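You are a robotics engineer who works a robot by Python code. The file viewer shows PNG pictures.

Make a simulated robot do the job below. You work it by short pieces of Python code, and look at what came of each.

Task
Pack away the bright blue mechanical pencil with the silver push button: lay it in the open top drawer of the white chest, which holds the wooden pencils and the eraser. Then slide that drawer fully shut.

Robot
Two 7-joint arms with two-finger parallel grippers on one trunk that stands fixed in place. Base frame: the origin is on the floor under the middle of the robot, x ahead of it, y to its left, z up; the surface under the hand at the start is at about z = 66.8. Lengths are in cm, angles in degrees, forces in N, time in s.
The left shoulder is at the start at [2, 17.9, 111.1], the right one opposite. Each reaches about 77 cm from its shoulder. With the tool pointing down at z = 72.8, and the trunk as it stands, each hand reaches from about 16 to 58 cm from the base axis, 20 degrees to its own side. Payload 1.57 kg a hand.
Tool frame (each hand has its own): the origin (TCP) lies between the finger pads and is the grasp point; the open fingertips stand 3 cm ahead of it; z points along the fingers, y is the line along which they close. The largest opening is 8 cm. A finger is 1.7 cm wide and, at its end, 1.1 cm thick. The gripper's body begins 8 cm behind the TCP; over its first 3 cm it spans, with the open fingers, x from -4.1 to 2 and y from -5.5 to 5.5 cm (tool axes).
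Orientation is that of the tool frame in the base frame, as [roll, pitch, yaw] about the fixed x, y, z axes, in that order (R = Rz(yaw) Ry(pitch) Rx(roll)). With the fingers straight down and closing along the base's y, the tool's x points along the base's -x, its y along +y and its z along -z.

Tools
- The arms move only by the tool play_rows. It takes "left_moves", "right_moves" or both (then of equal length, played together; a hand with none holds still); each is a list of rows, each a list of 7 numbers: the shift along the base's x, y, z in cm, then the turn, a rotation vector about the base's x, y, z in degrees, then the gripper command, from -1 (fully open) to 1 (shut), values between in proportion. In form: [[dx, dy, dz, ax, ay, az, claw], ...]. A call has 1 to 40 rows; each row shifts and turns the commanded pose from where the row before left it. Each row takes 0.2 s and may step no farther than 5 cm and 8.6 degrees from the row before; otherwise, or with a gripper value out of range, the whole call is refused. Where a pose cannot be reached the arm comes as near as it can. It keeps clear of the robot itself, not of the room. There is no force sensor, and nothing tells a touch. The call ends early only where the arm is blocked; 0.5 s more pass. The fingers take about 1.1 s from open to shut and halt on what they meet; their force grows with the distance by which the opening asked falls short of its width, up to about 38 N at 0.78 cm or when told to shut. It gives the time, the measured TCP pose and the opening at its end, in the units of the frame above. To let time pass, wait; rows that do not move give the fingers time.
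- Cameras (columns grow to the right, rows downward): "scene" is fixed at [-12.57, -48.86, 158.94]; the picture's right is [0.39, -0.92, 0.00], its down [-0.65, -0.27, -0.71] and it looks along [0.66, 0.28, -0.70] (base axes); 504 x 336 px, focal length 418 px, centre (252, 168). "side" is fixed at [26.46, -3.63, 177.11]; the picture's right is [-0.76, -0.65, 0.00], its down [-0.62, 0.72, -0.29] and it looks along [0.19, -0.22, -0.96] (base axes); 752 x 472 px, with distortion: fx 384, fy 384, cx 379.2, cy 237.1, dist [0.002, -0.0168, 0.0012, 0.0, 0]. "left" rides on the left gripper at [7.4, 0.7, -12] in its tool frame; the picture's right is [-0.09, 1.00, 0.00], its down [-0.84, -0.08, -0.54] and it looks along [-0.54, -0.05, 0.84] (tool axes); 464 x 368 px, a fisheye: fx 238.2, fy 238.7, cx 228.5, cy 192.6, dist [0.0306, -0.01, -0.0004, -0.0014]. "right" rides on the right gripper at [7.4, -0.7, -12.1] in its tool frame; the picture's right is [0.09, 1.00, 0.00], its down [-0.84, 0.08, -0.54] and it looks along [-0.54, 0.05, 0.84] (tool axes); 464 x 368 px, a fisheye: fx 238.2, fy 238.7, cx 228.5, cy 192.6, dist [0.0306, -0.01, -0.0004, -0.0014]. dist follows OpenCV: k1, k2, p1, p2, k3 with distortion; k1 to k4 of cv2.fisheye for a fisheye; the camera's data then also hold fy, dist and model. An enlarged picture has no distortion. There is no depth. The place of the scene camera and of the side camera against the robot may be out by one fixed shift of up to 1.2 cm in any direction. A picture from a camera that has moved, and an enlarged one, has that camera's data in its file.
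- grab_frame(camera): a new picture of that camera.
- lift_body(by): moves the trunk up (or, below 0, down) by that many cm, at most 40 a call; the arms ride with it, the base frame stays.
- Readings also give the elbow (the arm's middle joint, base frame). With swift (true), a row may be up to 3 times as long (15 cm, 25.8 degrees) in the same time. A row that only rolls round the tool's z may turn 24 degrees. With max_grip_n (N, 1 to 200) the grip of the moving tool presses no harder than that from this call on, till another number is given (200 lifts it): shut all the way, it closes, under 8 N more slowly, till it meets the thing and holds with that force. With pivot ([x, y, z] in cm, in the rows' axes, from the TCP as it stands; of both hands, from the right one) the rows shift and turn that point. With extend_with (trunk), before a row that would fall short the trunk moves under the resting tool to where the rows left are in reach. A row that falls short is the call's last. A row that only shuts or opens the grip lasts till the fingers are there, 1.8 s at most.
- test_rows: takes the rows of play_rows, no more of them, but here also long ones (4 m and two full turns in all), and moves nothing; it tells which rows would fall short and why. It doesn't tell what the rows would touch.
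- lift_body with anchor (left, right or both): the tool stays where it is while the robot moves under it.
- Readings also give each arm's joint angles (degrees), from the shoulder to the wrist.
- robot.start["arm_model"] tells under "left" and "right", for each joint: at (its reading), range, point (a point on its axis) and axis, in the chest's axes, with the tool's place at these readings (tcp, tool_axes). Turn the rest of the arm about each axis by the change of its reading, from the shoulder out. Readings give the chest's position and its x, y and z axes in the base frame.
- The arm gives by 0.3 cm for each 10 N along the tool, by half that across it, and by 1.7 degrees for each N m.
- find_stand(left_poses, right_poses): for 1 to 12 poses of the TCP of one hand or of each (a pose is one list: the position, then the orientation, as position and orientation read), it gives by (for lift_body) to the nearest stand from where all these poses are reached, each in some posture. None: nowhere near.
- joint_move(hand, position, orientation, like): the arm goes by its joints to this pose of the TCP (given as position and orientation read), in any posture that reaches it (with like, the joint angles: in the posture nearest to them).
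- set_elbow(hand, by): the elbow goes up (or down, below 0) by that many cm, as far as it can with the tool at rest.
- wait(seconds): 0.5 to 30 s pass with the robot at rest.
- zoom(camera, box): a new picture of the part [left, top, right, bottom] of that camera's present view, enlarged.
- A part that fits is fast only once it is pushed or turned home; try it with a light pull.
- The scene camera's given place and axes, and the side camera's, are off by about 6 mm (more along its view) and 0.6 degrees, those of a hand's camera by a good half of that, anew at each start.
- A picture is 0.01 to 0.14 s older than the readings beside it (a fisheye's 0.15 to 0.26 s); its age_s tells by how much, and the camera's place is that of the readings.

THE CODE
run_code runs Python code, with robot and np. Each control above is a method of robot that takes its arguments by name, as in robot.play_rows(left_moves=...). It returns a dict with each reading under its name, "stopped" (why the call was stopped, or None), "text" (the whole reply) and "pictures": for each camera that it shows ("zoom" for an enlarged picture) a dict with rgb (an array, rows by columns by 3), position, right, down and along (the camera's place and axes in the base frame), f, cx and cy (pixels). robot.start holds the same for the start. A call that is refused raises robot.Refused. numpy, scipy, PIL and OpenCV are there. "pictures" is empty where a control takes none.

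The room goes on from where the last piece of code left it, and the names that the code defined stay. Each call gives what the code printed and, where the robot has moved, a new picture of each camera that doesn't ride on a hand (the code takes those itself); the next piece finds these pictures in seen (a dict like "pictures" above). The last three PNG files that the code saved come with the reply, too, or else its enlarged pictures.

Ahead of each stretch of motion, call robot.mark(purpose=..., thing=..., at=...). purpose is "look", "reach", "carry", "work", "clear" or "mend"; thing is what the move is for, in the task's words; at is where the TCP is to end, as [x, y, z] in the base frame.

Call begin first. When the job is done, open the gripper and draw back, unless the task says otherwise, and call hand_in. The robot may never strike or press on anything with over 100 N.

Request:
begin()

```text
The code runs in /workdir/runs/start0.
t: 0.0
left_position: [46.32, 0.67, 111.71]
left_orientation: [180.0, -0.1, 180.0]
left_finger_gap: 8.01
left_joint angles: [108.1, 6.3, -73.5, 55.6, 95.4, -115.2, 53.1]
left_elbow: [29.42, 18.34, 120.97]
right_position: [29.98, -35.11, 101.42]
right_orientation: [-179.9, -0.1, -179.9]
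right_finger_gap: 8.0
right_joint angles: [66.3, 81.5, -40.3, 115.4, 98.6, -115.2, 34.2]
right_elbow: [8.8, -46.71, 110.58]
trunk travel left (down, up): [-16.4, 40.6]
chest position: [-0.02, 0.02, 111.06]
chest axes: [[1.0, 0.0002, 0.0], [-0.0002, 1.0, 0.0], [0.0, 0.0, 1.0]]
at 0 s; pictures: scene, side
```

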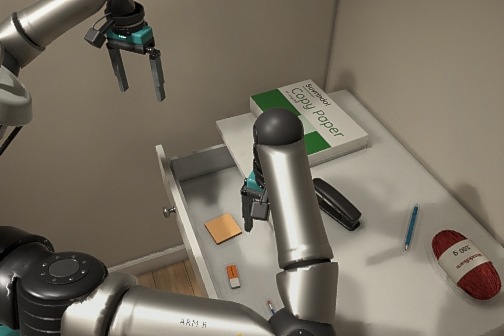

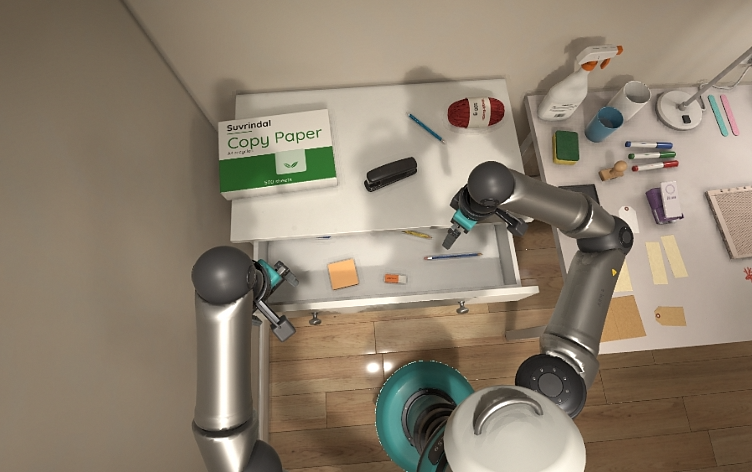

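```python
from PIL import Image
import cv2
print(robot.start.keys())
for k,v in robot.start['pictures'].items():
    print(k,{a:(b if a!='rgb' else b.shape) for a,b in v.items()})
def save(p,name,scale=1):
    im=Image.fromarray(p['rgb'].astype(np.uint8))
    if scale!=1: im=im.resize((int(im.width*scale),int(im.height*scale)),Image.LANCZOS)
    im.save(name)
z1=robot.zoom(camera='side',box=[200,60,560,340])['pictures']['zoom']
print({a:(b if a!='rgb' else b.shape) for a,b in z1.items()})
save(z1,'z1.png')
z2=robot.zoom(camera='side',box=[385,95,465,155])['pictures']['zoom']
save(z2,'z2.png')
z3=robot.zoom(camera='scene',box=[370,190,460,265])['pictures']['zoom']
save(z3,'z3.png')
print(robot.start['arm_model'])
```

```text
dict_keys(['stopped', 'text', 't', 'left_position', 'left_orientation', 'left_finger_gap', 'left_joint angles', 'left_elbow', 'right_position', 'right_orientation', 'right_finger_gap', 'right_joint angles', 'right_elbow', 'trunk travel left (down, up)', 'chest position', 'chest axes', 'pictures', 'arm_model'])
scene {'position': array([-12.57, -48.86, 158.94]), 'right': array([ 0.3893, -0.9211,  0.    ]), 'down': array([-0.6456, -0.2729, -0.7132]), 'along': array([ 0.657 ,  0.2777, -0.7009]), 'f': 418.1, 'cx': 252.0, 'cy': 168.0, 'age_s': 0.023, 'rgb': (336, 504, 3)}
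right {'position': array([ 22.62, -35.66, 113.51]), 'right': array([-0.0932,  0.9957, -0.0022]), 'down': array([0.8365, 0.0794, 0.5422]), 'along': array([ 0.54  ,  0.0487, -0.8402]), 'f': 238.2, 'cx': 228.5, 'cy': 192.6, 'fy': 238.7, 'dist': array([ 0.0306, -0.01  , -0.0004, -0.0014]), 'model': 'fisheye', 'age_s': 0.184, 'rgb': (368, 464, 3)}
left {'position': array([ 38.89,   1.49, 123.74]), 'right': array([ 9.060e-02,  9.959e-01, -7.000e-04]), 'down': array([ 0.8372, -0.0759,  0.5417]), 'along': array([ 0.5395, -0.0496, -0.8406]), 'f': 238.2, 'cx': 228.5, 'cy': 192.6, 'fy': 238.7, 'dist': array([ 0.0306, -0.01  , -0.0004, -0.0014]), 'model': 'fisheye', 'age_s': 0.186, 'rgb': (368, 464, 3)}
side {'position': array([ 26.46,  -3.63, 177.11]), 'right': array([-0.7582, -0.6521,  0.    ]), 'down': array([-0.6234,  0.7248, -0.2934]), 'along': array([ 0.1913, -0.2224, -0.956 ]), 'f': 384.0, 'cx': 379.2, 'cy': 237.1, 'fy': 384.0, 'dist': array([ 0.002 , -0.0168,  0.0012,  0.    ,  0.    ]), 'model': 'radial', 'age_s': 0.021, 'rgb': (472, 752, 3)}
{'position': array([ 26.46,  -3.63, 177.11]), 'right': array([-0.7582, -0.6521,  0.    ]), 'down': array([-0.6234,  0.7248, -0.2934]), 'along': array([ 0.1913, -0.2224, -0.956 ]), 'f': 645.2, 'cx': 374.5, 'cy': 298.8, 'age_s': 0.021, 'rgb': (472, 752, 3)}
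{'left': {'at': [108.13, 6.33, -73.48, 55.6, 95.38, -115.17, 53.14], 'range': [[-66.0, 170.0], [-23.0, 147.0], [-147.0, 147.0], [2.0, 144.0], [-164.0, 164.0], [-115.0, 115.0], [-172.0, 172.0]], 'point': [[2.0, 11.32, 0.0], [2.0, 17.92, 0.0], [10.25, 18.89, 2.7], [29.54, 18.43, 9.86], [36.4, 13.99, 13.75], [46.34, 0.76, 21.52], [46.33, 0.76, 16.02]], 'axis': [[0.0, -1.0, 0.0], [-0.3111, 0.0, 0.9504], [-0.9446, -0.1102, -0.3092], [0.3281, -0.2826, -0.9014], [-0.5436, 0.7239, -0.4248], [-0.8, -0.6001, 0.0011], [0.0011, 0.0003, 1.0]], 'slides': [False, False, False, False, False, False, False], 'tcp': [46.32, 0.75, 0.52], 'tool_axes': [[-1.0, -0.0003, 0.0011], [-0.0003, 1.0, -0.0003], [-0.0011, -0.0003, -1.0]]}, 'right': {'at': [66.3, 81.51, -40.27, 115.4, 98.57, -115.16, 34.19], 'range': [[-66.0, 170.0], [-23.0, 147.0], [-147.0, 147.0], [2.0, 144.0], [-164.0, 164.0], [-115.0, 115.0], [-172.0, 172.0]], 'point': [[2.0, -11.32, 0.0], [2.0, -17.92, 0.0], [3.18, -26.56, -0.52], [8.46, -46.45, -0.48], [16.33, -44.47, 3.56], [29.99, -35.14, 11.32], [29.99, -35.15, 5.82]], 'axis': [[0.0, -1.0, 0.0], [-0.4019, 0.0, -0.9157], [0.1352, -0.989, -0.0594], [-0.4312, -0.1127, 0.8952], [0.7478, 0.5105, 0.4245], [0.5634, -0.8262, 0.0009], [-0.0002, -0.0012, -1.0]], 'slides': [False, False, False, False, False, False, False], 'tcp': [29.99, -35.17, -9.68], 'tool_axes': [[-1.0, -0.0018, 0.0002], [-0.0018, 1.0, -0.0012], [-0.0002, -0.0012, -1.0]]}}
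at 0 s; pictures: z1.png, z2.png, z3.png
```

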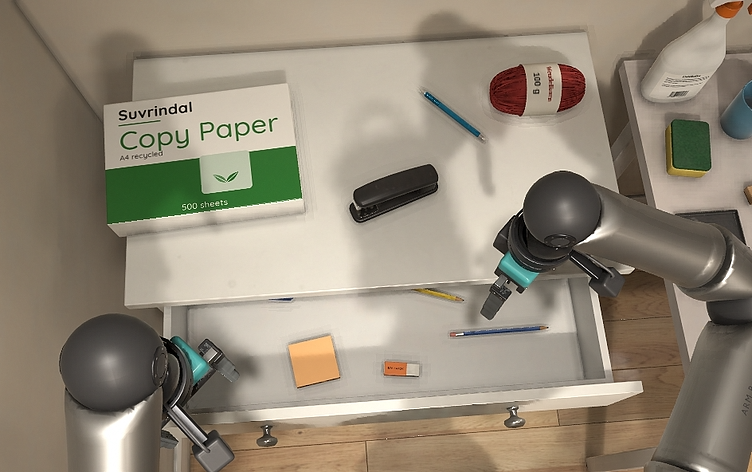

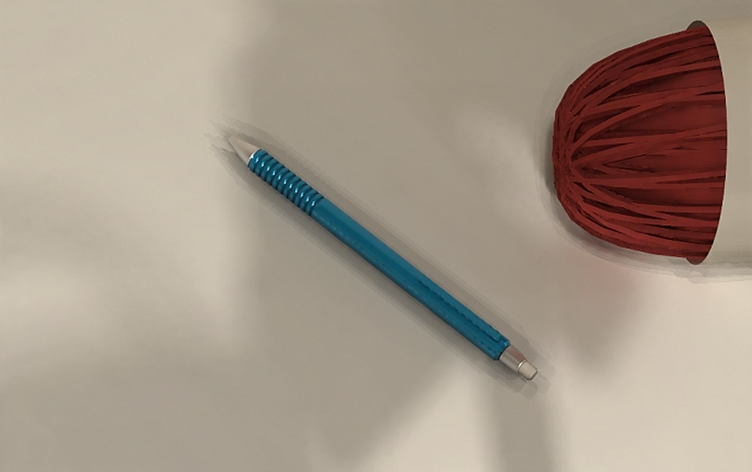

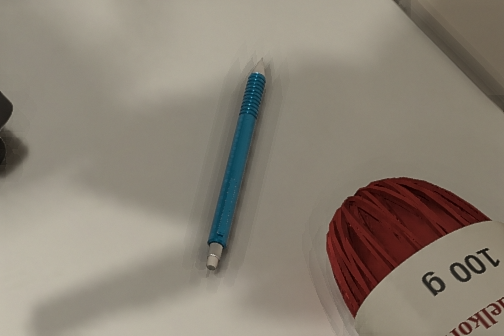

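```python
P0=robot.start['pictures']
save(P0['left'],'l.png',2); save(P0['right'],'r.png',2)
z4=robot.zoom(camera='side',box=[290,205,550,340])['pictures']['zoom']
save(z4,'z4.png')
def ray(p,u,v):
    x=(u-p['cx'])/p['f']; y=(v-p['cy'])/p.get('fy',p['f'])
    if p.get('model')=='fisheye':
        K=np.eye(3)
        xy=cv2.fisheye.undistortPoints(np.array([[[x,y]]],float),K,np.array(p['dist'],float)).ravel(); x,y=xy
    elif p.get('model')=='radial':
        xy=cv2.undistortPoints(np.array([[[x,y]]],float),np.eye(3),np.array(p['dist'],float)).ravel(); x,y=xy
    d=np.array(p['right'])*x+np.array(p['down'])*y+np.array(p['along'])
    return np.array(p['position'],float),d/np.linalg.norm(d)
def onz(p,u,v,z):
    o,d=ray(p,u,v); return o+d*(z-o[2])/d[2]
def tri(*obs):
    A=np.zeros((3,3));b=np.zeros(3);rs=[]
    for p,u,v in obs:
        o,d=ray(p,u,v);M=np.eye(3)-np.outer(d,d);A+=M;b+=M@o;rs.append((o,M))
    X=np.linalg.solve(A,b)
    return X.round(2),[round(float(np.linalg.norm(M@(X-o))),2) for o,M in rs]
def proj(p,X):
    d=np.array(X,float)-p['position']; c=np.array([d@p['right'],d@p['down'],d@p['along']])
    x,y=c[0]/c[2],c[1]/c[2]
    if p.get('model')=='fisheye':
        r=np.hypot(x,y);th=np.arctan2(np.hypot(c[0],c[1]),c[2]);k=p['dist'];td=th*(1+k[0]*th**2+k[1]*th**4+k[2]*th**6+k[3]*th**8)
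        n=np.hypot(c[0],c[1]);x,y=c[0]/n*td,c[1]/n*td
    elif p.get('model')=='radial':
        k=p['dist'];r2=x*x+y*y;s=1+k[0]*r2+k[1]*r2*r2
        x,y=x*s+2*k[2]*x*y+k[3]*(r2+2*x*x),y*s+k[2]*(r2+2*y*y)+2*k[3]*x*y
    return np.array([p['cx']+p['f']*x,p['cy']+p.get('fy',p['f'])*y])
print('tip',tri((z2,228,134),(z3,262,58)))
print('grip start',tri((z2,255,156),(z3,258,73)))
print('button',tri((z2,535,376),(z3,212,268)))
print('barrel end',tri((z2,504,352),(z3,216,243)))
```

```text
tip (array([ 64.55, -59.91,  81.33]), [0.11, 0.11])
grip start (array([ 63.17, -59.79,  81.48]), [0.16, 0.16])
button (array([ 49.77, -59.44,  81.09]), [0.11, 0.11])
barrel end (array([ 51.17, -59.37,  81.31]), [0.12, 0.12])
at 0 s; pictures: l.png, r.png, z4.png
```

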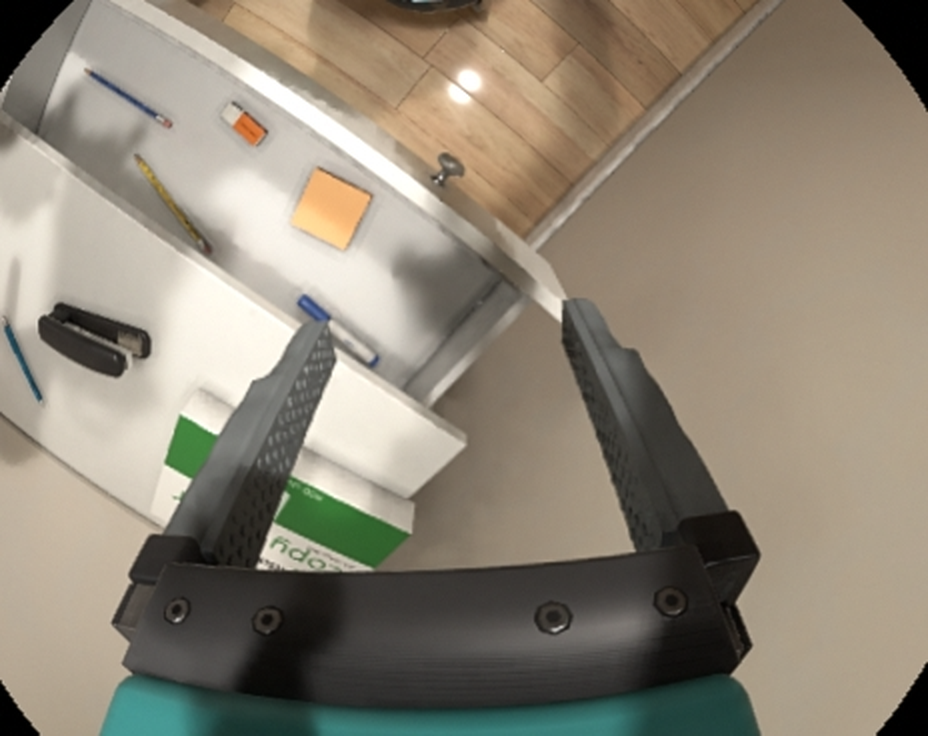

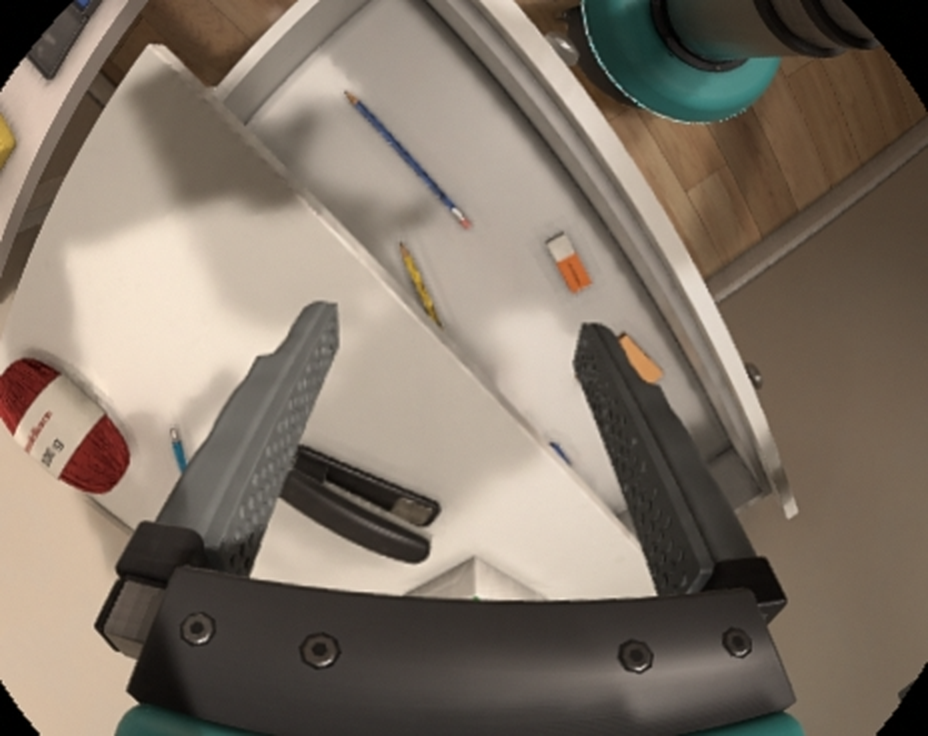

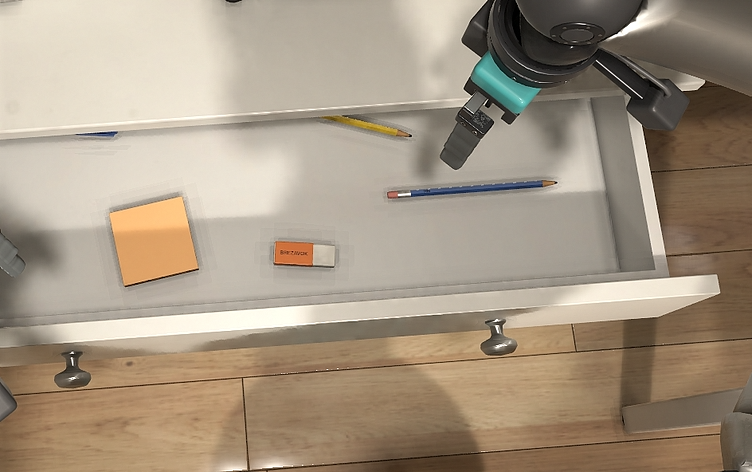

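```python
z5=robot.zoom(camera='scene',box=[130,125,280,225])['pictures']['zoom']; save(z5,'z5.png',1.5)
z6=robot.zoom(camera='scene',box=[150,200,330,336])['pictures']['zoom']; save(z6,'z6.png',1.5)
z7=robot.zoom(camera='side',box=[215,215,365,335])['pictures']['zoom']; save(z7,'z7.png')
```

```text
at 0 s; pictures: z5.png, z6.png, z7.png
```

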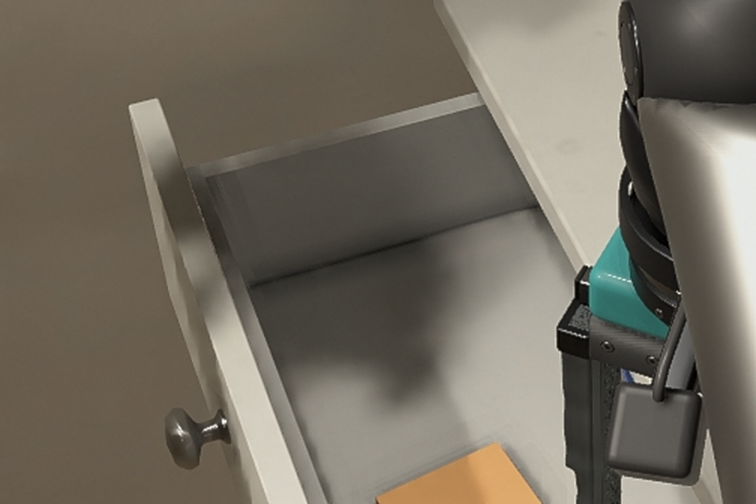

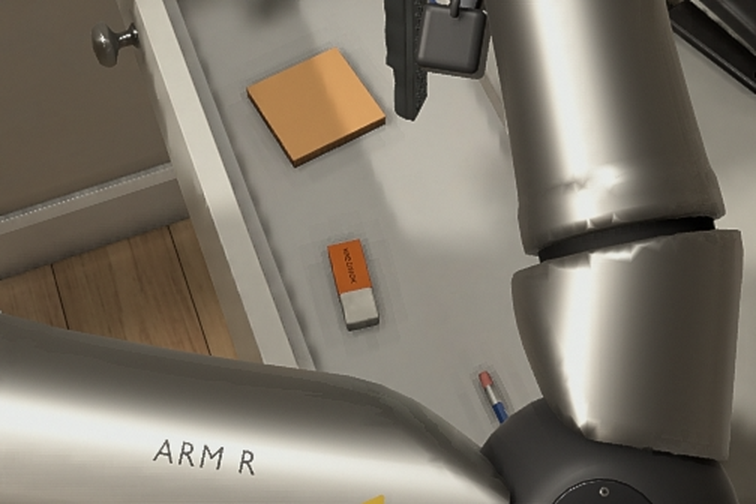

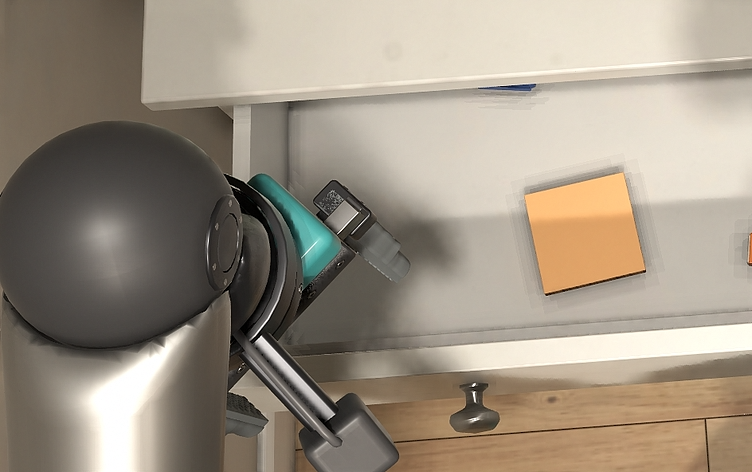

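```python
L=P0['left'];R=P0['right']
h=lambda p,u,v,s=2:(p,(u+.5)/s-.5,(v+.5)/s-.5)
print('note corner a',tri(h(z6,247,91,1.5),(z7,543,293)), tri(h(z6,247,91,1.5),(z7,543,293),h(L,372,196)))
print('note corner b',tri(h(z6,334,47,1.5),(z7,525,194)))
print('note corner c',tri(h(z6,385,116,1.5),(z7,624,173)))
print('note corner d',tri(h(z6,295,160,1.5),(z7,646,269)))
print('eraser',tri(h(z6,351,280,1.5),(z4,304,253)),tri(h(L,245,122),h(R,568,262)))
print('blue wood eraser end',tri(h(z6,484,373,1.5),(z4,388,195)),tri(h(L,171,125),h(R,468,226)))
print('blue wood tip',tri((z4,557,183),h(L,84,70),h(R,345,92)),tri(h(L,84,70),h(R,345,92)))
print('yellow tip',tri((z4,412,136),h(L,136,155),h(R,402,242)))
print('knob L',tri(h(z5,181,438,1.5),(z7,475,420)),tri(h(z5,181,438,1.5),(z7,475,420),h(L,451,164)))
print('knob R',tri((z4,498,345),h(R,562,48)))
print('front top left corner (outer)',tri(h(z5,129,104,1.5),h(R,788,519)))
print('chest top corner left front',tri((z7,141,102),h(L,467,438)))
print('chest top corner right front',tri((z1,617,268),h(R,150,45)))
print('button',tri((z2,535,376),(z3,212,268),h(R,173,428),h(L,3,317)),tri(h(R,173,428),h(L,3,317)))
print('tip', tri((z2,228,134),(z3,262,58),h(L,42,404)))
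for z in (78,79,80,81):
    print(z,'top edge',onz(z1,125,305,z).round(1),onz(z4,0,133,z).round(1),onz(z4,460,99,z).round(1))
for z in (76,77,78,79):
    print(z,'front top',onz(z4,720,293,z).round(1),onz(z4,717,275,z).round(1),onz(z4,0,345,z).round(1),onz(z4,0,328,z).round(1),onz(z5,129/1.5,104/1.5,z).round(1),onz(z5,158/1.5,98/1.5,z).round(1))
```

```text
note corner a (array([48.62, -8.61, 66.06]), [0.06, 0.06]) (array([48.04, -9.03, 67.22]), [0.14, 0.6, 0.49])
note corner b (array([ 54.51, -13.13,  66.8 ]), [0.01, 0.01])
note corner c (array([ 50.08, -19.26,  66.66]), [0.11, 0.11])
note corner d (array([ 43.98, -14.89,  66.66]), [0.12, 0.12])
eraser (array([ 36.8 , -22.79,  66.7 ]), [0.04, 0.04]) (array([ 36.17, -23.25,  67.72]), [0.02, 0.02])
blue wood eraser end (array([ 34.29, -33.29,  65.92]), [0.08, 0.08]) (array([ 33.8 , -33.69,  67.23]), [0.01, 0.01])
blue wood tip (array([ 21.71, -45.75,  67.44]), [0.68, 0.26, 0.49]) (array([ 21.57, -46.32,  67.08]), [0.11, 0.11])
yellow tip (array([ 36.09, -39.83,  67.23]), [0.43, 0.22, 0.25])
knob L (array([45.3 ,  1.13, 70.67]), [0.08, 0.08]) (array([44.83,  0.66, 71.56]), [0.08, 0.54, 0.47])
knob R (array([ 16.4 , -27.5 ,  70.34]), [0.42, 0.42])
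front top left corner (outer) (array([60.87, 12.13, 78.97]), [0.63, 0.63])
chest top corner left front (array([75.29, -0.23, 79.09]), [0.48, 0.48])
chest top corner right front (array([ 21.25, -42.46, 103.89]), [0.3, 0.3])
button (array([ 49.31, -59.27,  82.41]), [0.63, 0.4, 0.6, 0.1]) (array([ 49.5 , -59.71,  82.48]), [0.23, 0.23])
tip (array([ 63.6 , -59.63,  82.4 ]), [0.63, 0.21, 0.5])
78 top edge [75.9  0.2 78. ] [ 64.6 -11.   78. ] [ 34.1 -41.7  78. ]
79 top edge [75.4  0.1 79. ] [ 64.2 -11.   79. ] [ 34.  -41.3  79. ]
80 top edge [74.9  0.1 80. ] [ 63.8 -10.9  80. ] [ 33.9 -40.9  80. ]
81 top edge [74.4  0.1 81. ] [ 63.4 -10.8  81. ] [ 33.8 -40.6  81. ]
76 front top [  4.8 -43.1  76. ] [  5.9 -44.3  76. ] [51.3  3.1 76. ] [52.4  2.  76. ] [62.7 14.3 76. ] [63.9 13.  76. ]
77 front top [  5.  -42.7  77. ] [  6.1 -43.9  77. ] [51.1  3.  77. ] [52.1  1.9 77. ] [61.8 13.5 77. ] [63.  12.3 77. ]
78 front top [  5.2 -42.3  78. ] [  6.3 -43.5  78. ] [50.8  2.9 78. ] [51.9  1.9 78. ] [60.9 12.8 78. ] [62.  11.5 78. ]
79 front top [  5.4 -41.9  79. ] [  6.5 -43.1  79. ] [50.6  2.9 79. ] [51.6  1.8 79. ] [60. 12. 79.] [61.1 10.8 79. ]
at 0 s; pictures: none, as the robot has not moved
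```

```python
from scipy.spatial.transform import Rotation as Rot
S=P0['side'];SC=P0['scene']
print('yarn', [onz(z1,u,v,85).round(1) for u,v in [(489,92),(586,87),(537,62),(540,114),(500,108)]])
print('stapler',[onz(z1,u,v,84).round(1) for u,v in [(350,205),(358,222),(432,165),(438,190)]])
print('top corners',[onz(z1,u,v,81).round(1) for u,v in [(134,59),(586,32),(125,303),(633,268)]])
def Rtool(head,lean,roll=0):
    # fingers down, camera toward the robot; lean forward along heading
    R0=np.array([[-1,0,0],[0,1,0],[0,0,-1.]])
    return Rot.from_euler('z',head,degrees=True).as_matrix()@Rot.from_euler('x',roll,degrees=True).as_matrix()@Rot.from_euler('y',-lean,degrees=True).as_matrix()@R0
def rpy(Rm): return Rot.from_matrix(Rm).as_euler('xyz',degrees=True)
def Rof(o): return Rot.from_euler('xyz',o,degrees=True).as_matrix()
print(Rtool(0,40).round(2))
st=robot.start
p0=np.array(st['right_position']);Rr0=Rof(st['right_orientation'])
for gx,head,lean in [(56,-2,50),(55,-2,45),(54,-2,45),(53,-2,45),(53,-2,40),(54,-8,40),(55,-10,40),(53,-8,35),(54,-5,42)]:
    Rm=Rtool(head,lean);tip=np.array([gx,-60,82.7]);tcp=tip-3*Rm[:,2]
    wr=tcp-21*Rm[:,2]
    rv=Rot.from_matrix(Rm@Rr0.T).as_rotvec(degrees=True)
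    r=robot.test_rows(right_moves=[list(tcp-p0)+list(rv)+[0]])
    f=robot.find_stand(right_poses=[list(tcp)+list(rpy(Rm))])
    print(gx,head,lean,'wrist d',np.linalg.norm(wr-[2,-17.9,111.1]).round(1),np.linalg.norm((wr-[2,-17.9,111.1])[:2]).round(1),'|',r['text'],'|',f['text'])
```

```text
yarn [array([ 53.9, -64.6,  85. ]), array([ 42.3, -75.9,  85. ]), array([ 51.3, -74.5,  85. ]), array([ 45. , -66.7,  85. ]), array([ 50.6, -63.4,  85. ])]
stapler [array([ 58.1, -34.5,  84. ]), array([ 55.3, -33.1,  84. ]), array([ 52.8, -48.4,  84. ]), array([ 49.2, -45.6,  84. ])]
top corners [array([106.5, -31.9,  81. ]), array([ 49.6, -88.4,  81. ]), array([74.7, -0.2, 81. ]), array([ 18. , -56.5,  81. ])]
[[-0.77  0.    0.64]
 [ 0.    1.    0.  ]
 [-0.64  0.   -0.77]]
56 -2 50 wrist d 56.2 54.7 | every row is in reach | by: None
55 -2 45 wrist d 56.1 55.0 | every row is in reach | by: None
54 -2 45 wrist d 55.5 54.3 | every row is in reach | by: None
53 -2 45 wrist d 54.9 53.7 | every row is in reach | by: None
53 -2 40 wrist d 55.6 54.7 | every row is in reach | by: None
54 -8 40 wrist d 55.2 54.3 | every row is in reach | by: None
55 -10 40 wrist d 55.5 54.6 | every row is in reach | by: None
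53 -8 35 wrist d 55.6 54.9 | every row is in reach | by: None
54 -5 42 wrist d 55.4 54.3 | every row is in reach | by: None
at 0 s; pictures: scene, side
```

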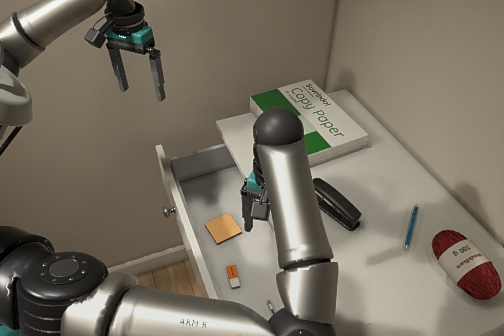

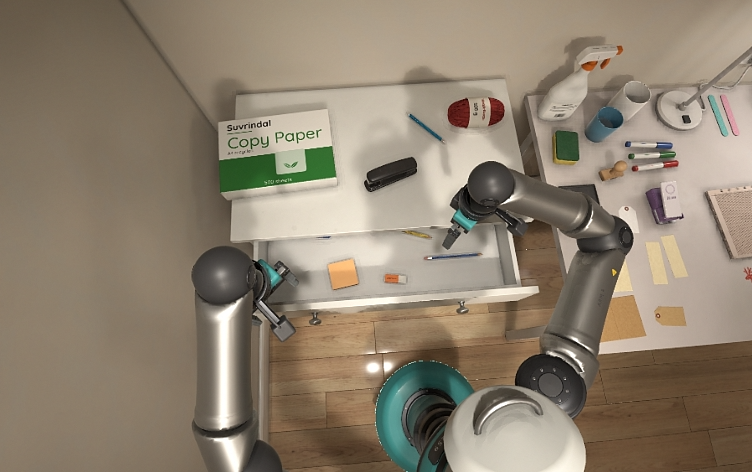

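```python
for gx,head,lean in [(57,-2,40),(56,-2,40),(55,-2,40),(54,-2,40),(57,-2,45),(56,-2,45),(52,-2,50),(52,-15,45),(52,-30,45)]:
    Rm=Rtool(head,lean);tip=np.array([gx,-60,82.7]);tcp=tip-3*Rm[:,2]
    wr=tcp-21*Rm[:,2]
    rv=Rot.from_matrix(Rm@Rr0.T).as_rotvec(degrees=True)
    r=robot.test_rows(right_moves=[list(tcp-p0)+list(rv)+[0]])
    f=robot.find_stand(right_poses=[list(tcp)+list(rpy(Rm))])
    print(gx,head,lean,'wrist d',np.linalg.norm(wr-[2,-17.9,111.1]).round(1),np.linalg.norm((wr-[2,-17.9,111.1])[:2]).round(1),'|',r['text'],'|',f['text'])
print(r.keys(),f.keys())
z8=robot.zoom(camera='scene',box=[370,195,504,310])['pictures']['zoom']; save(z8,'z8.png',1.5)
z9=robot.zoom(camera='side',box=[395,80,520,160])['pictures']['zoom']; save(z9,'z9.png')
```

```text
57 -2 40 wrist d 58.3 57.4 | right hand would fall short: row 1 (row 1: the arm is stretched; short by 2.5 cm and 3.0 degrees; no clear posture reaches the last pose from here; it does with the tool turned by [-17.0, -21.0, -14.0] degrees about the base axes; with extend_with the robot looks for a place from which the rows are in reach) | by: None
56 -2 40 wrist d 57.6 56.7 | right hand would fall short: row 1 (row 1: the arm is stretched; short by 1.7 cm and 2.0 degrees; no clear posture reaches the last pose from here; it does with the tool turned by [-17.0, -21.0, -14.0] degrees about the base axes; with extend_with the robot looks for a place from which the rows are in reach) | by: None
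55 -2 40 wrist d 56.9 56.0 | right hand would fall short: row 1 (row 1: the arm is stretched; short by 0.8 cm and 1.0 degrees; the last pose is in reach with the trunk moved by -5.0 cm; with extend_with the robot looks for a place from which the rows are in reach) | by: None
54 -2 40 wrist d 56.3 55.4 | every row is in reach | by: None
57 -2 45 wrist d 57.5 56.3 | right hand would fall short: row 1 (row 1: the arm is stretched; short by 1.5 cm and 2.0 degrees; the last pose is in reach with the trunk moved by -10.0 cm; with extend_with the robot looks for a place from which the rows are in reach) | by: None
56 -2 45 wrist d 56.8 55.6 | right hand would fall short: row 1 (row 1: the arm is stretched; short by 0.6 cm and 0.0 degrees; the last pose is in reach with the trunk moved by -5.0 cm; with extend_with the robot looks for a place from which the rows are in reach) | by: None
52 -2 50 wrist d 53.7 52.1 | every row is in reach | by: -10.0
52 -15 45 wrist d 51.8 50.5 | every row is in reach | by: -10.0
52 -30 45 wrist d 50.1 48.7 | every row is in reach | by: -10.0
dict_keys(['stopped', 'text', 'every row is in reach', 'pictures']) dict_keys(['stopped', 'text', 'by', 'pictures'])
at 0 s; pictures: scene, side, z8.png, z9.png
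```

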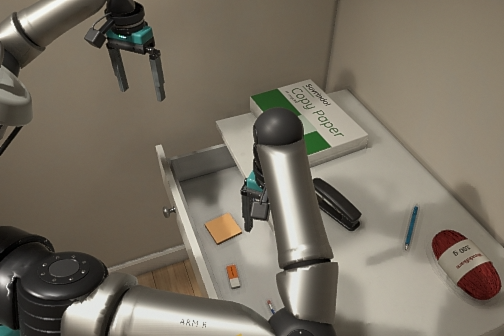

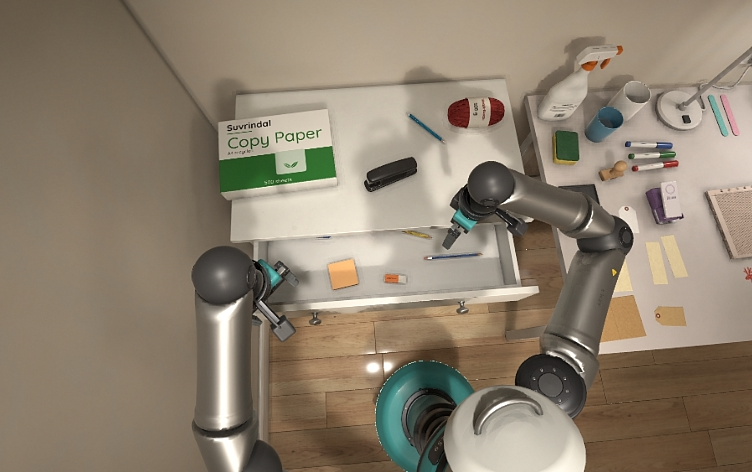

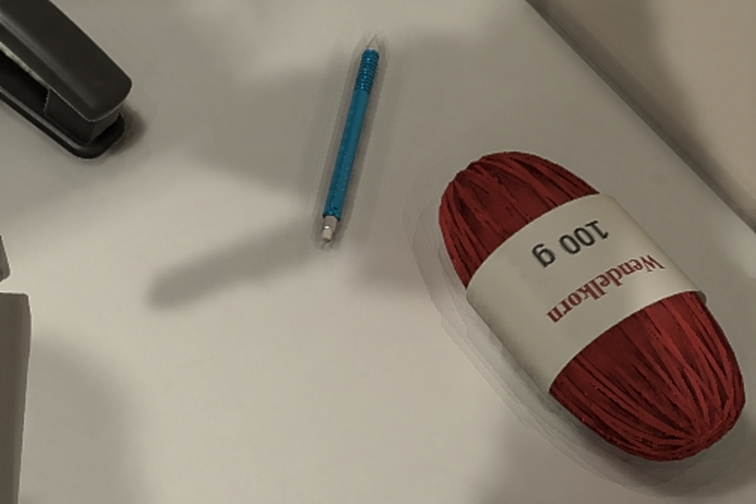

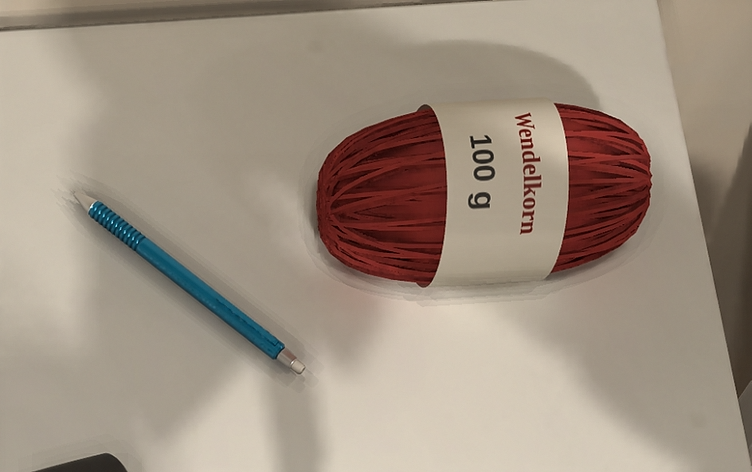

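```python
print(tri((z9,522,120),h(z8,655,266,1.5)),tri((z9,527,228),h(z8,555,315,1.5)),tri((z9,480,200),h(z8,543,256,1.5)),tri((z9,482,140),h(z8,600,230,1.5)))
print('ends',tri((z9,325,200),h(z8,465,170,1.5)),tri((z9,650,180),h(z8,700,440,1.5)))
for z in (83,84): print([onz(z9,u,v,z).round(1) for u,v in [(317,200),(322,240),(345,268),(380,281),(425,287),(480,283),(545,279),(480,101)]])
# arm model
am=robot.start['arm_model']['right']
Q0=np.array(am['at']);PT=np.array(am['point']);AX=np.array(am['axis']);AX/=np.linalg.norm(AX,axis=1)[:,None];RG=np.array(am['range'])
def fk(q,chest=np.array([0,0,111.06])):
    Rm=np.eye(3);t=np.zeros(3);pts=[]
    for i in range(7):
        pts.append(Rm@PT[i]+t+chest)
        Ri=Rot.from_rotvec(AX[i]*np.radians(q[i]-Q0[i])).as_matrix()
        t=t+Rm@(PT[i]-Ri@PT[i]);Rm=Rm@Ri
    return Rm@np.array(am['tcp'])+t+chest,Rm@np.array(am['tool_axes']).T,np.array(pts)
from scipy.optimize import least_squares
def ik(p,Rm,q0,chest=np.array([0,0,111.06])):
    def f(q):
        a,b,_=fk(q,chest)
        return np.r_[a-p,Rot.from_matrix(b@Rm.T).as_rotvec(degrees=True)*.5,(q-q0)*.003]
    s=least_squares(f,np.clip(q0,RG[:,0]+.01,RG[:,1]-.01),bounds=(RG[:,0],RG[:,1]))
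    return s.x,np.linalg.norm(s.fun[:6])
U=np.array([1,1,0])/2**.5;W=np.array([1,-1,0])/2**.5;Z=np.array([0,0,1.])
uw=lambda u,w,z:U*u+W*w+Z*z
touw=lambda p:np.array([np.dot(p,U),np.dot(p,W),p[2]]).round(2)
def pose(tip,head,lean,roll=0):
    Rm=Rtool(head,lean,roll);return np.array(tip,float)-3*Rm[:,2],Rm
q=Q0.copy()
for name,ps in [('pre',pose([48,-59,91],-2,45)),('grasp',pose([53.5,-60,82.7],-2,45)),('lift',pose([49,-56,89],5,45)),('over',pose(uw(6,44.5,85),45,45)),('place',pose(uw(6,44.5,67.6),45,45)),('up',pose(uw(6,44.5,83),30,35)),('prepush',pose(uw(10,31,74),-45,45)),('push',pose(uw(10,53.5,74),-45,45))]:
    q,e=ik(*ps,q);print(name,q.round(0),round(e,2),'elbow',fk(q)[2][3].round(1),'wrist',fk(q)[2][5].round(1),touw(fk(q)[2][5]))
```

```text
(array([ 48.44, -72.36,  88.19]), [0.13, 0.13]) (array([ 45.1 , -68.76,  86.83]), [0.09, 0.09]) (array([ 47.39, -67.79,  87.84]), [0.06, 0.06]) (array([ 49.03, -69.8 ,  88.79]), [0.11, 0.11])
ends (array([ 53.44, -64.67,  85.33]), [0.08, 0.08]) (array([ 42.44, -75.67,  85.16]), [0.13, 0.13])
[array([ 54.5, -66. ,  83. ]), array([ 52.9, -64.4,  83. ]), array([ 51.1, -63.9,  83. ]), array([ 49.4, -64.5,  83. ]), array([ 47.6, -65.6,  83. ]), array([ 45.7, -67.5,  83. ]), array([ 43.5, -69.7,  83. ]), array([ 51.9, -75.8,  83. ])]
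[array([ 54.2, -65.4,  84. ]), array([ 52.6, -63.8,  84. ]), array([ 50.9, -63.3,  84. ]), array([ 49.2, -63.8,  84. ]), array([ 47.4, -64.9,  84. ]), array([ 45.5, -66.8,  84. ]), array([ 43.3, -69. ,  84. ]), array([ 51.6, -75. ,  84. ])]
pre [ 45.  85. -46.  67. 104. -45. -25.] 0.0 elbow [  6.7 -46.7 109.2] wrist [ 31.  -58.4 108. ] [-19.35  63.25 107.97]
grasp [ 55.  62. -47.  35. 102. -46. -44.] 0.01 elbow [ 15.6 -42.8 103.7] wrist [ 36.5 -59.4  99.7] [-16.17  67.84  99.67]
lift [ 47.  83. -50.  66. 110. -45. -33.] 0.0 elbow [  7.5 -46.5 108.4] wrist [ 32.1 -57.5 106. ] [-17.95  63.34 105.97]
over [ 42. 101. -68. 123. 117. -25. -46.] 0.0 elbow [  0.8 -47.  114. ] wrist [ 23.7 -39.2 102. ] [-10.97  44.5  101.97]
place [ 13.  78. -60. 100. 132. -13. -80.] 0.01 elbow [  5.3 -45.9 103.2] wrist [ 23.7 -39.2  84.6] [-10.96  44.5   84.58]
up [ 29.  98. -53. 131.  71. -33.  13.] 0.01 elbow [  2.6 -47.1 113.4] wrist [ 23.8 -34.1 102.7] [ -7.3   40.94 102.66]
prepush [  -2.   17.  -52.  129.  -41. -115.   80.] 0.01 elbow [  2.6 -24.1  82.5] wrist [17.  -2.8 91. ] [10.   14.03 90.97]
push [ 11.  31. -25. 110. -10. -92.  71.] 0.0 elbow [  9.6 -31.7  86.4] wrist [ 32.9 -18.8  91. ] [10.   36.52 90.97]
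at 0 s; pictures: none, as the robot has not moved
```

```python
from scipy.interpolate import CubicSpline, PchipInterpolator
cmd={'p':np.array(robot.start['right_position'],float),'R':Rof(robot.start['right_orientation']),'c':-1.0}
def gap2c(g): return float(np.clip(1-g/4,-1,1))
def plan(wps,cend=None,vmax=3.0,wmax=6.5,cspan=(0,1),minrows=3):
    """wps: list of (tcp,R); smooth path from the commanded pose, eased in and out"""
    ps=np.array([cmd['p']]+[w[0] for w in wps]);Rs=[cmd['R']]+[w[1] for w in wps]
    Rref=Rs[len(Rs)//2]
    rv=np.array([Rot.from_matrix(r@Rref.T).as_rotvec() for r in Rs])
    d=[max(np.linalg.norm(ps[i+1]-ps[i])/vmax,np.degrees(Rot.from_matrix(Rs[i+1]@Rs[i].T).magnitude())/wmax,1e-3) for i in range(len(wps))]
    s=np.r_[0,np.cumsum(d)]
    f=PchipInterpolator(s,np.c_[ps,rv])
    n=max(minrows,int(np.ceil(s[-1]+2)))
    while True:
        v=np.minimum(1,np.minimum(np.arange(1,n+1),np.arange(n,0,-1))/3.);t=np.cumsum(v)/v.sum()
        X=f(t*s[-1]);rows=[];p=cmd['p'];Rm=cmd['R'];poses=[]
        c1=cmd['c'] if cend is None else cend
        for i,x in enumerate(X):
            R2=Rot.from_rotvec(x[3:]).as_matrix()@Rref
            a=np.clip(((i+1)/n-cspan[0])/(cspan[1]-cspan[0]),0,1)
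            rows.append([float(k) for k in np.r_[x[:3]-p,Rot.from_matrix(R2@Rm.T).as_rotvec(degrees=True),cmd['c']+(c1-cmd['c'])*a]]);p=x[:3];Rm=R2;poses.append((p,Rm))
        A=np.array(rows)
        if np.linalg.norm(A[:,:3],axis=1).max()<=min(4.9,vmax*1.25) and np.linalg.norm(A[:,3:6],axis=1).max()<=min(8.5,wmax*1.25): break
        n+=1
    return rows,poses
def show(r):
    p=np.array(r['right_position']);Rm=Rof(r['right_orientation'])
    print('stopped',r['stopped'],'t',r['t'],'tcp',p,'tip',(p+3*Rm[:,2]).round(2),'tip uw',touw(p+3*Rm[:,2]),'ori',r['right_orientation'],'gap',r['right_finger_gap'])
    print(' err',(p-cmd['p']).round(2),np.degrees(Rot.from_matrix(Rm@cmd['R'].T).as_rotvec()).round(2),'q',r['right_joint angles'],'elbow',r['right_elbow'],'chest',r.get('chest position'))
def play(rows,poses,**kw):
    r=robot.play_rows(right_moves=rows,**kw)
    cmd['p'],cmd['R']=poses[-1];cmd['c']=rows[-1][6]
    show(r);return r
pre=pose([51.0,-59.4,88.5],-5,45)
rows,poses=plan([pre],gap2c(2.4),cspan=(0.1,0.9))
tr=robot.test_rows(right_moves=rows);print(len(rows),tr['text'])
if tr['every row is in reach']:
    robot.mark(purpose='reach',thing='bright blue mechanical pencil',at=[float(k) for k in pre[0]])
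    r=play(rows,poses)
    R1=robot.grab_frame(camera='right')['pictures']['right'];save(R1,'r1.png',2)
```

```text
13 every row is in reach
at 0 s; pictures: scene, side
```

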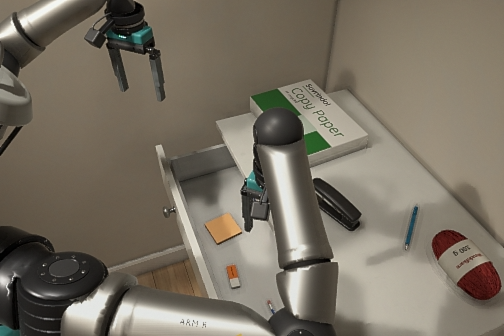

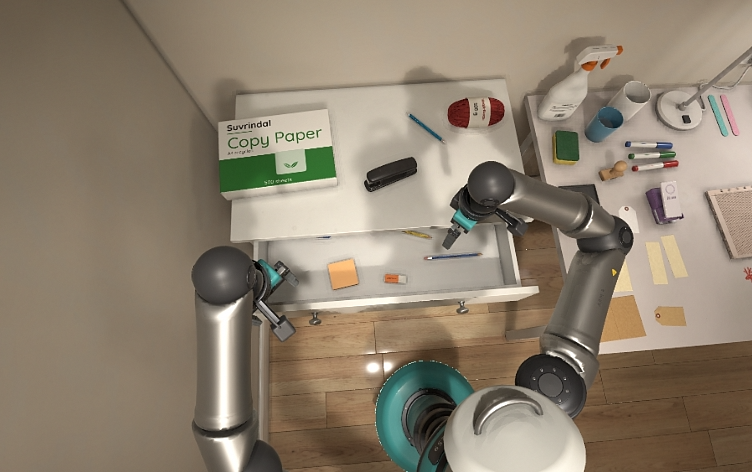

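```python
print(repr(tr['every row is in reach']))
ok=lambda tr:tr['text'].startswith('every row is in reach')
if ok(tr):
    robot.mark(purpose='reach',thing='bright blue mechanical pencil',at=[float(k) for k in pre[0]])
    r=play(rows,poses)
    R1=robot.grab_frame(camera='right')['pictures']['right'];save(R1,'r1.png',2)
```

```text
''
stopped None t 3.1 tcp [ 48.84 -59.3   90.64] tip [ 50.96 -59.49  88.52] tip uw [-6.03 78.09 88.52] ori [-180.0, 45.1, 175.0] gap 2.42
 err [-0.05 -0.08  0.02] [-0.01 -0.1  -0.  ] q [49.0, 76.3, -46.5, 58.7, 96.6, -45.3, -22.7] elbow [9.94, -45.38, 107.1] chest [-0.02, 0.02, 111.06]
at 3 s; pictures: scene, side, r1.png
```

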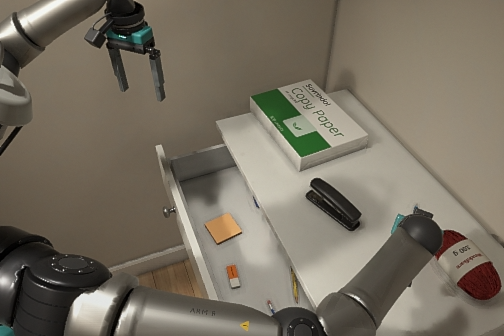

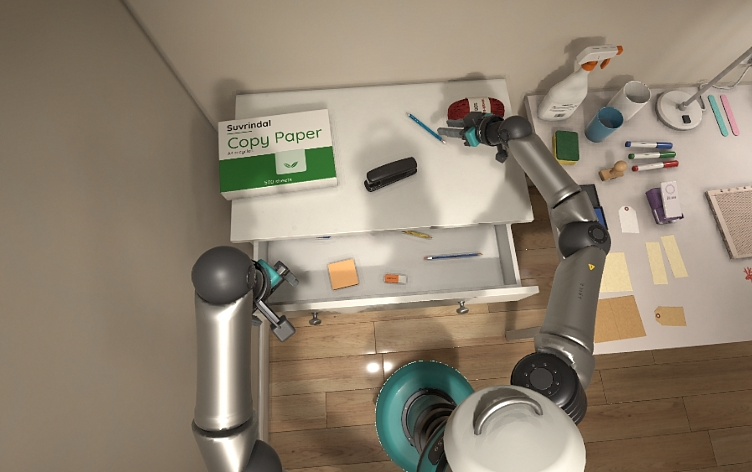

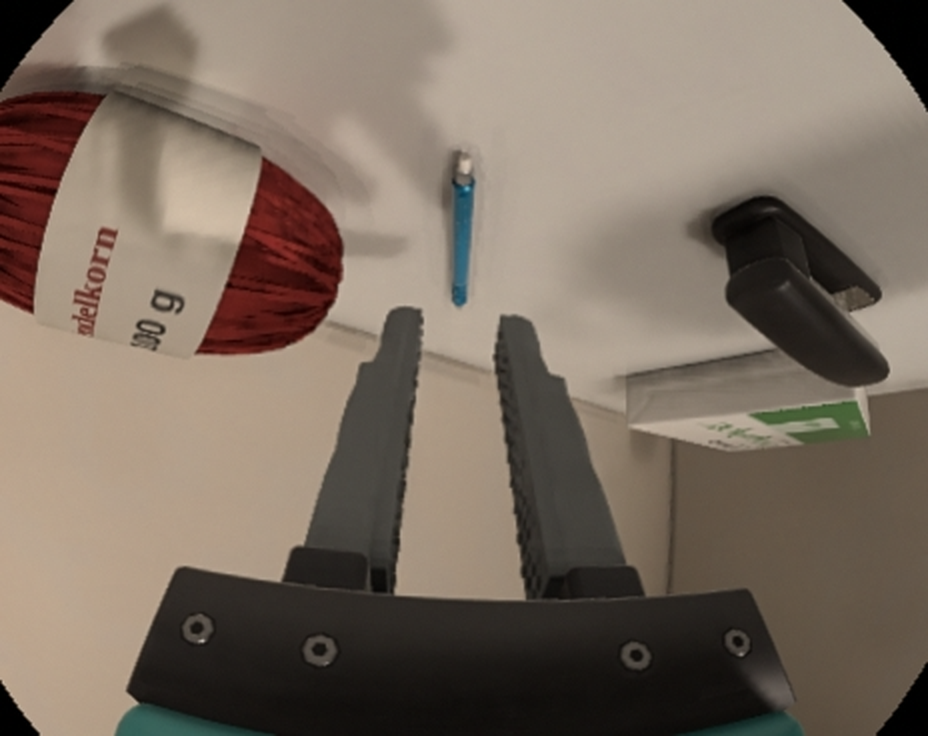

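```python
zr=robot.zoom(camera='right',box=[170,60,300,190])['pictures']['zoom'];save(zr,'zr.png',2)
print({a:(b if a!='rgb' else b.shape) for a,b in zr.items()})
zs=robot.zoom(camera='side',box=[400,95,500,160])['pictures']['zoom'];save(zs,'zs.png')
r1=r
Image.fromarray(R['rgb'][195:245,65:115]).resize((800,800),Image.BICUBIC).save('c.png')
```

```text
{'position': array([ 35.04, -58.58,  93.93]), 'right': array([ 0.022 ,  0.9977, -0.065 ]), 'down': array([0.2108, 0.059 , 0.9758]), 'along': array([ 0.9773, -0.0352, -0.209 ]), 'f': 743.5, 'cx': 207.5, 'cy': 471.7, 'age_s': 0.194, 'rgb': (464, 464, 3)}
at 3 s; pictures: zr.png, zs.png, c.png
```

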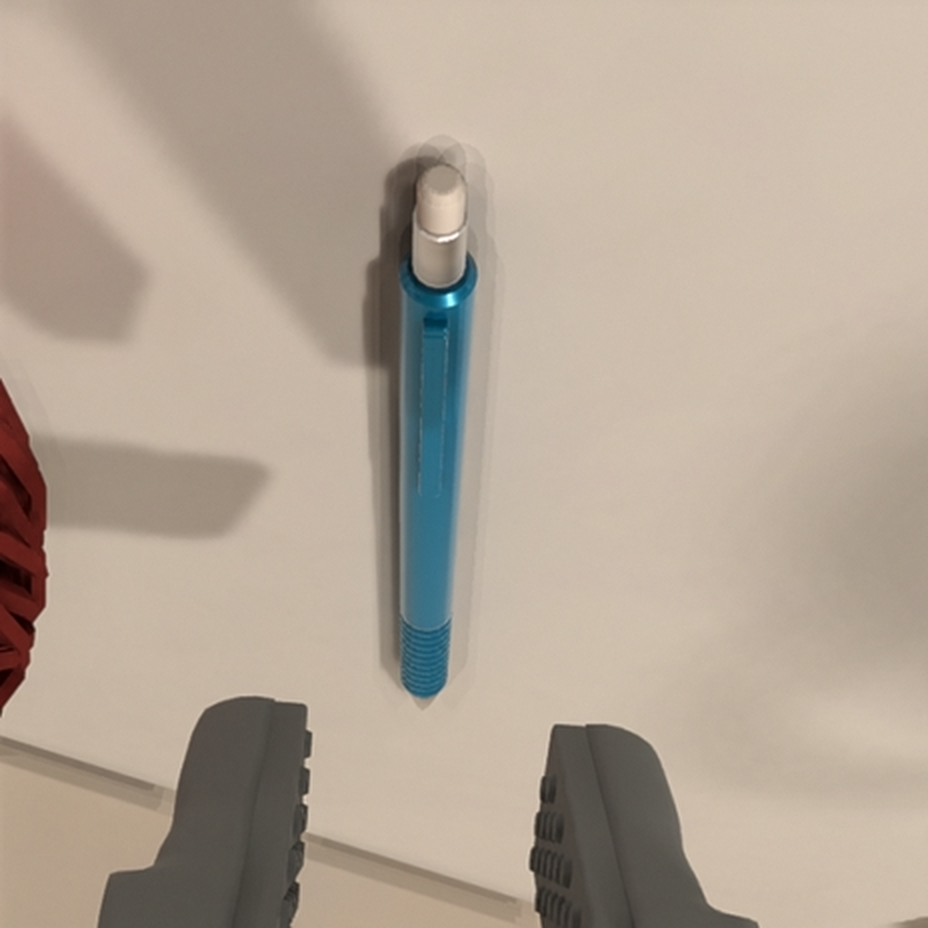

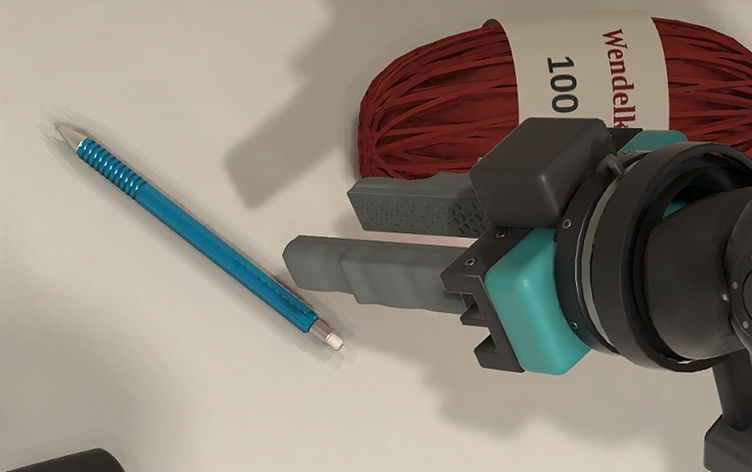

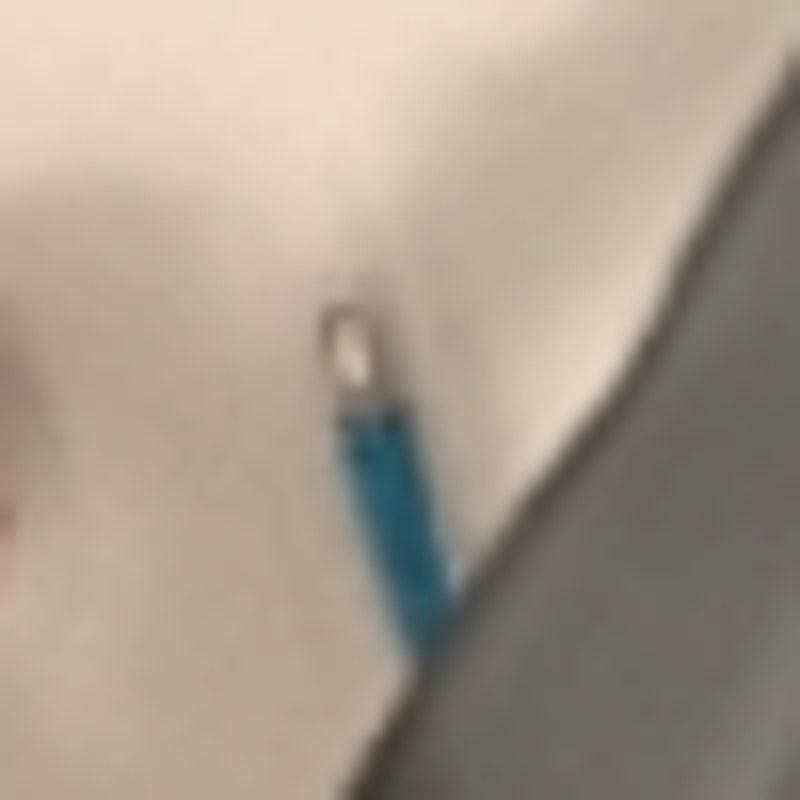

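```python
tcp=np.array(r1['right_position']);Rm=Rof(r1['right_orientation'])
T=lambda x,y,z:tcp+Rm@np.array([x,y,z])
for x in (0.85,0.6,0,-0.6,-0.85):
    print(x,'zr',[(proj(zr,T(x,y,3))*2+.5).round(0) for y in (-1.21,1.21)],'zs',[proj(zs,T(x,y,3)).round(0) for y in (-1.21,1.21,2.3)])
bR=(R,65+345/16-.5,195+318/16-.5)
print('button hand-hand',tri(h(zr,441,181),bR))
print('barrel end hand-hand',tri(h(zr,438,277),(R,65+372/16-.5,195+420/16-.5)))
print('button hand-side',tri(h(zr,441,181),(zs,341,346)))
print('tip hand-side',tri(h(zr,424,709),(zs,54,123)))
print('button hand-scene',tri(h(zr,441,181),(z3,212,266)))
print('tip hand-scene',tri(h(zr,424,709),(z3,262,58)))
for z in (81.5,82,82.5):
    a=onz(*h(zr,441,181),z);b=onz(*h(zr,424,709),z);print(z,a.round(2),b.round(2),np.linalg.norm(a-b).round(2), 'diam',np.linalg.norm(onz(*h(zr,400,285),z)-onz(*h(zr,477,285),z)).round(2),
      'side len',np.linalg.norm(onz(zs,341,346,z)-onz(zs,54,123,z)).round(2))
im=np.array(Image.fromarray(zs['rgb']).crop((260,150,460,320)).resize((1000,850),Image.BICUBIC))
for y0,y1 in ((1.21,2.31),(-1.21,-2.31)):
    for z in (3,):
        pts=np.array([(proj(zs,T(x,y,z))-[260,150]+.5)*5 for x,y in ((.85,y0),(-.85,y0),(-.85,y1),(.85,y1))]).astype(np.int32)
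        cv2.polylines(im,[pts],True,(255,255,0),1)
Image.fromarray(im).save('o.png')
```

```text
0.85 zr [array([294., 689.]), array([514., 708.])] zs [array([382., 217.]), array([337., 257.]), array([317., 275.])]
0.6 zr [array([292., 710.]), array([511., 729.])] zs [array([379., 211.]), array([334., 251.]), array([314., 269.])]
0 zr [array([290., 759.]), array([504., 777.])] zs [array([373., 197.]), array([328., 238.]), array([307., 256.])]
-0.6 zr [array([288., 807.]), array([498., 824.])] zs [array([366., 183.]), array([321., 224.]), array([301., 242.])]
-0.85 zr [array([287., 826.]), array([495., 843.])] zs [array([363., 178.]), array([318., 218.]), array([298., 236.])]
button hand-hand (array([ 49.17, -59.46,  82.83]), [0.36, 0.36])
barrel end hand-hand (array([ 50.73, -59.51,  82.83]), [0.35, 0.35])
button hand-side (array([ 49.7 , -59.22,  81.74]), [0.23, 0.23])
tip hand-side (array([ 64.33, -59.49,  82.43]), [0.37, 0.37])
button hand-scene (array([ 48.61, -59.3 ,  82.83]), [0.04, 0.04])
tip hand-scene (array([ 62.74, -59.72,  83.26]), [0.0, 0.0])
81.5 [ 50.25 -59.43  81.5 ] [ 67.32 -59.91  81.5 ] 17.08 diam 1.01 side len 14.92
82 [ 49.64 -59.39  82.  ] [ 66.02 -59.85  82.  ] 16.4 diam 0.97 side len 14.84
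82.5 [ 49.02 -59.36  82.5 ] [ 64.73 -59.8   82.5 ] 15.71 diam 0.93 side len 14.76
at 3 s; pictures: o.png
```

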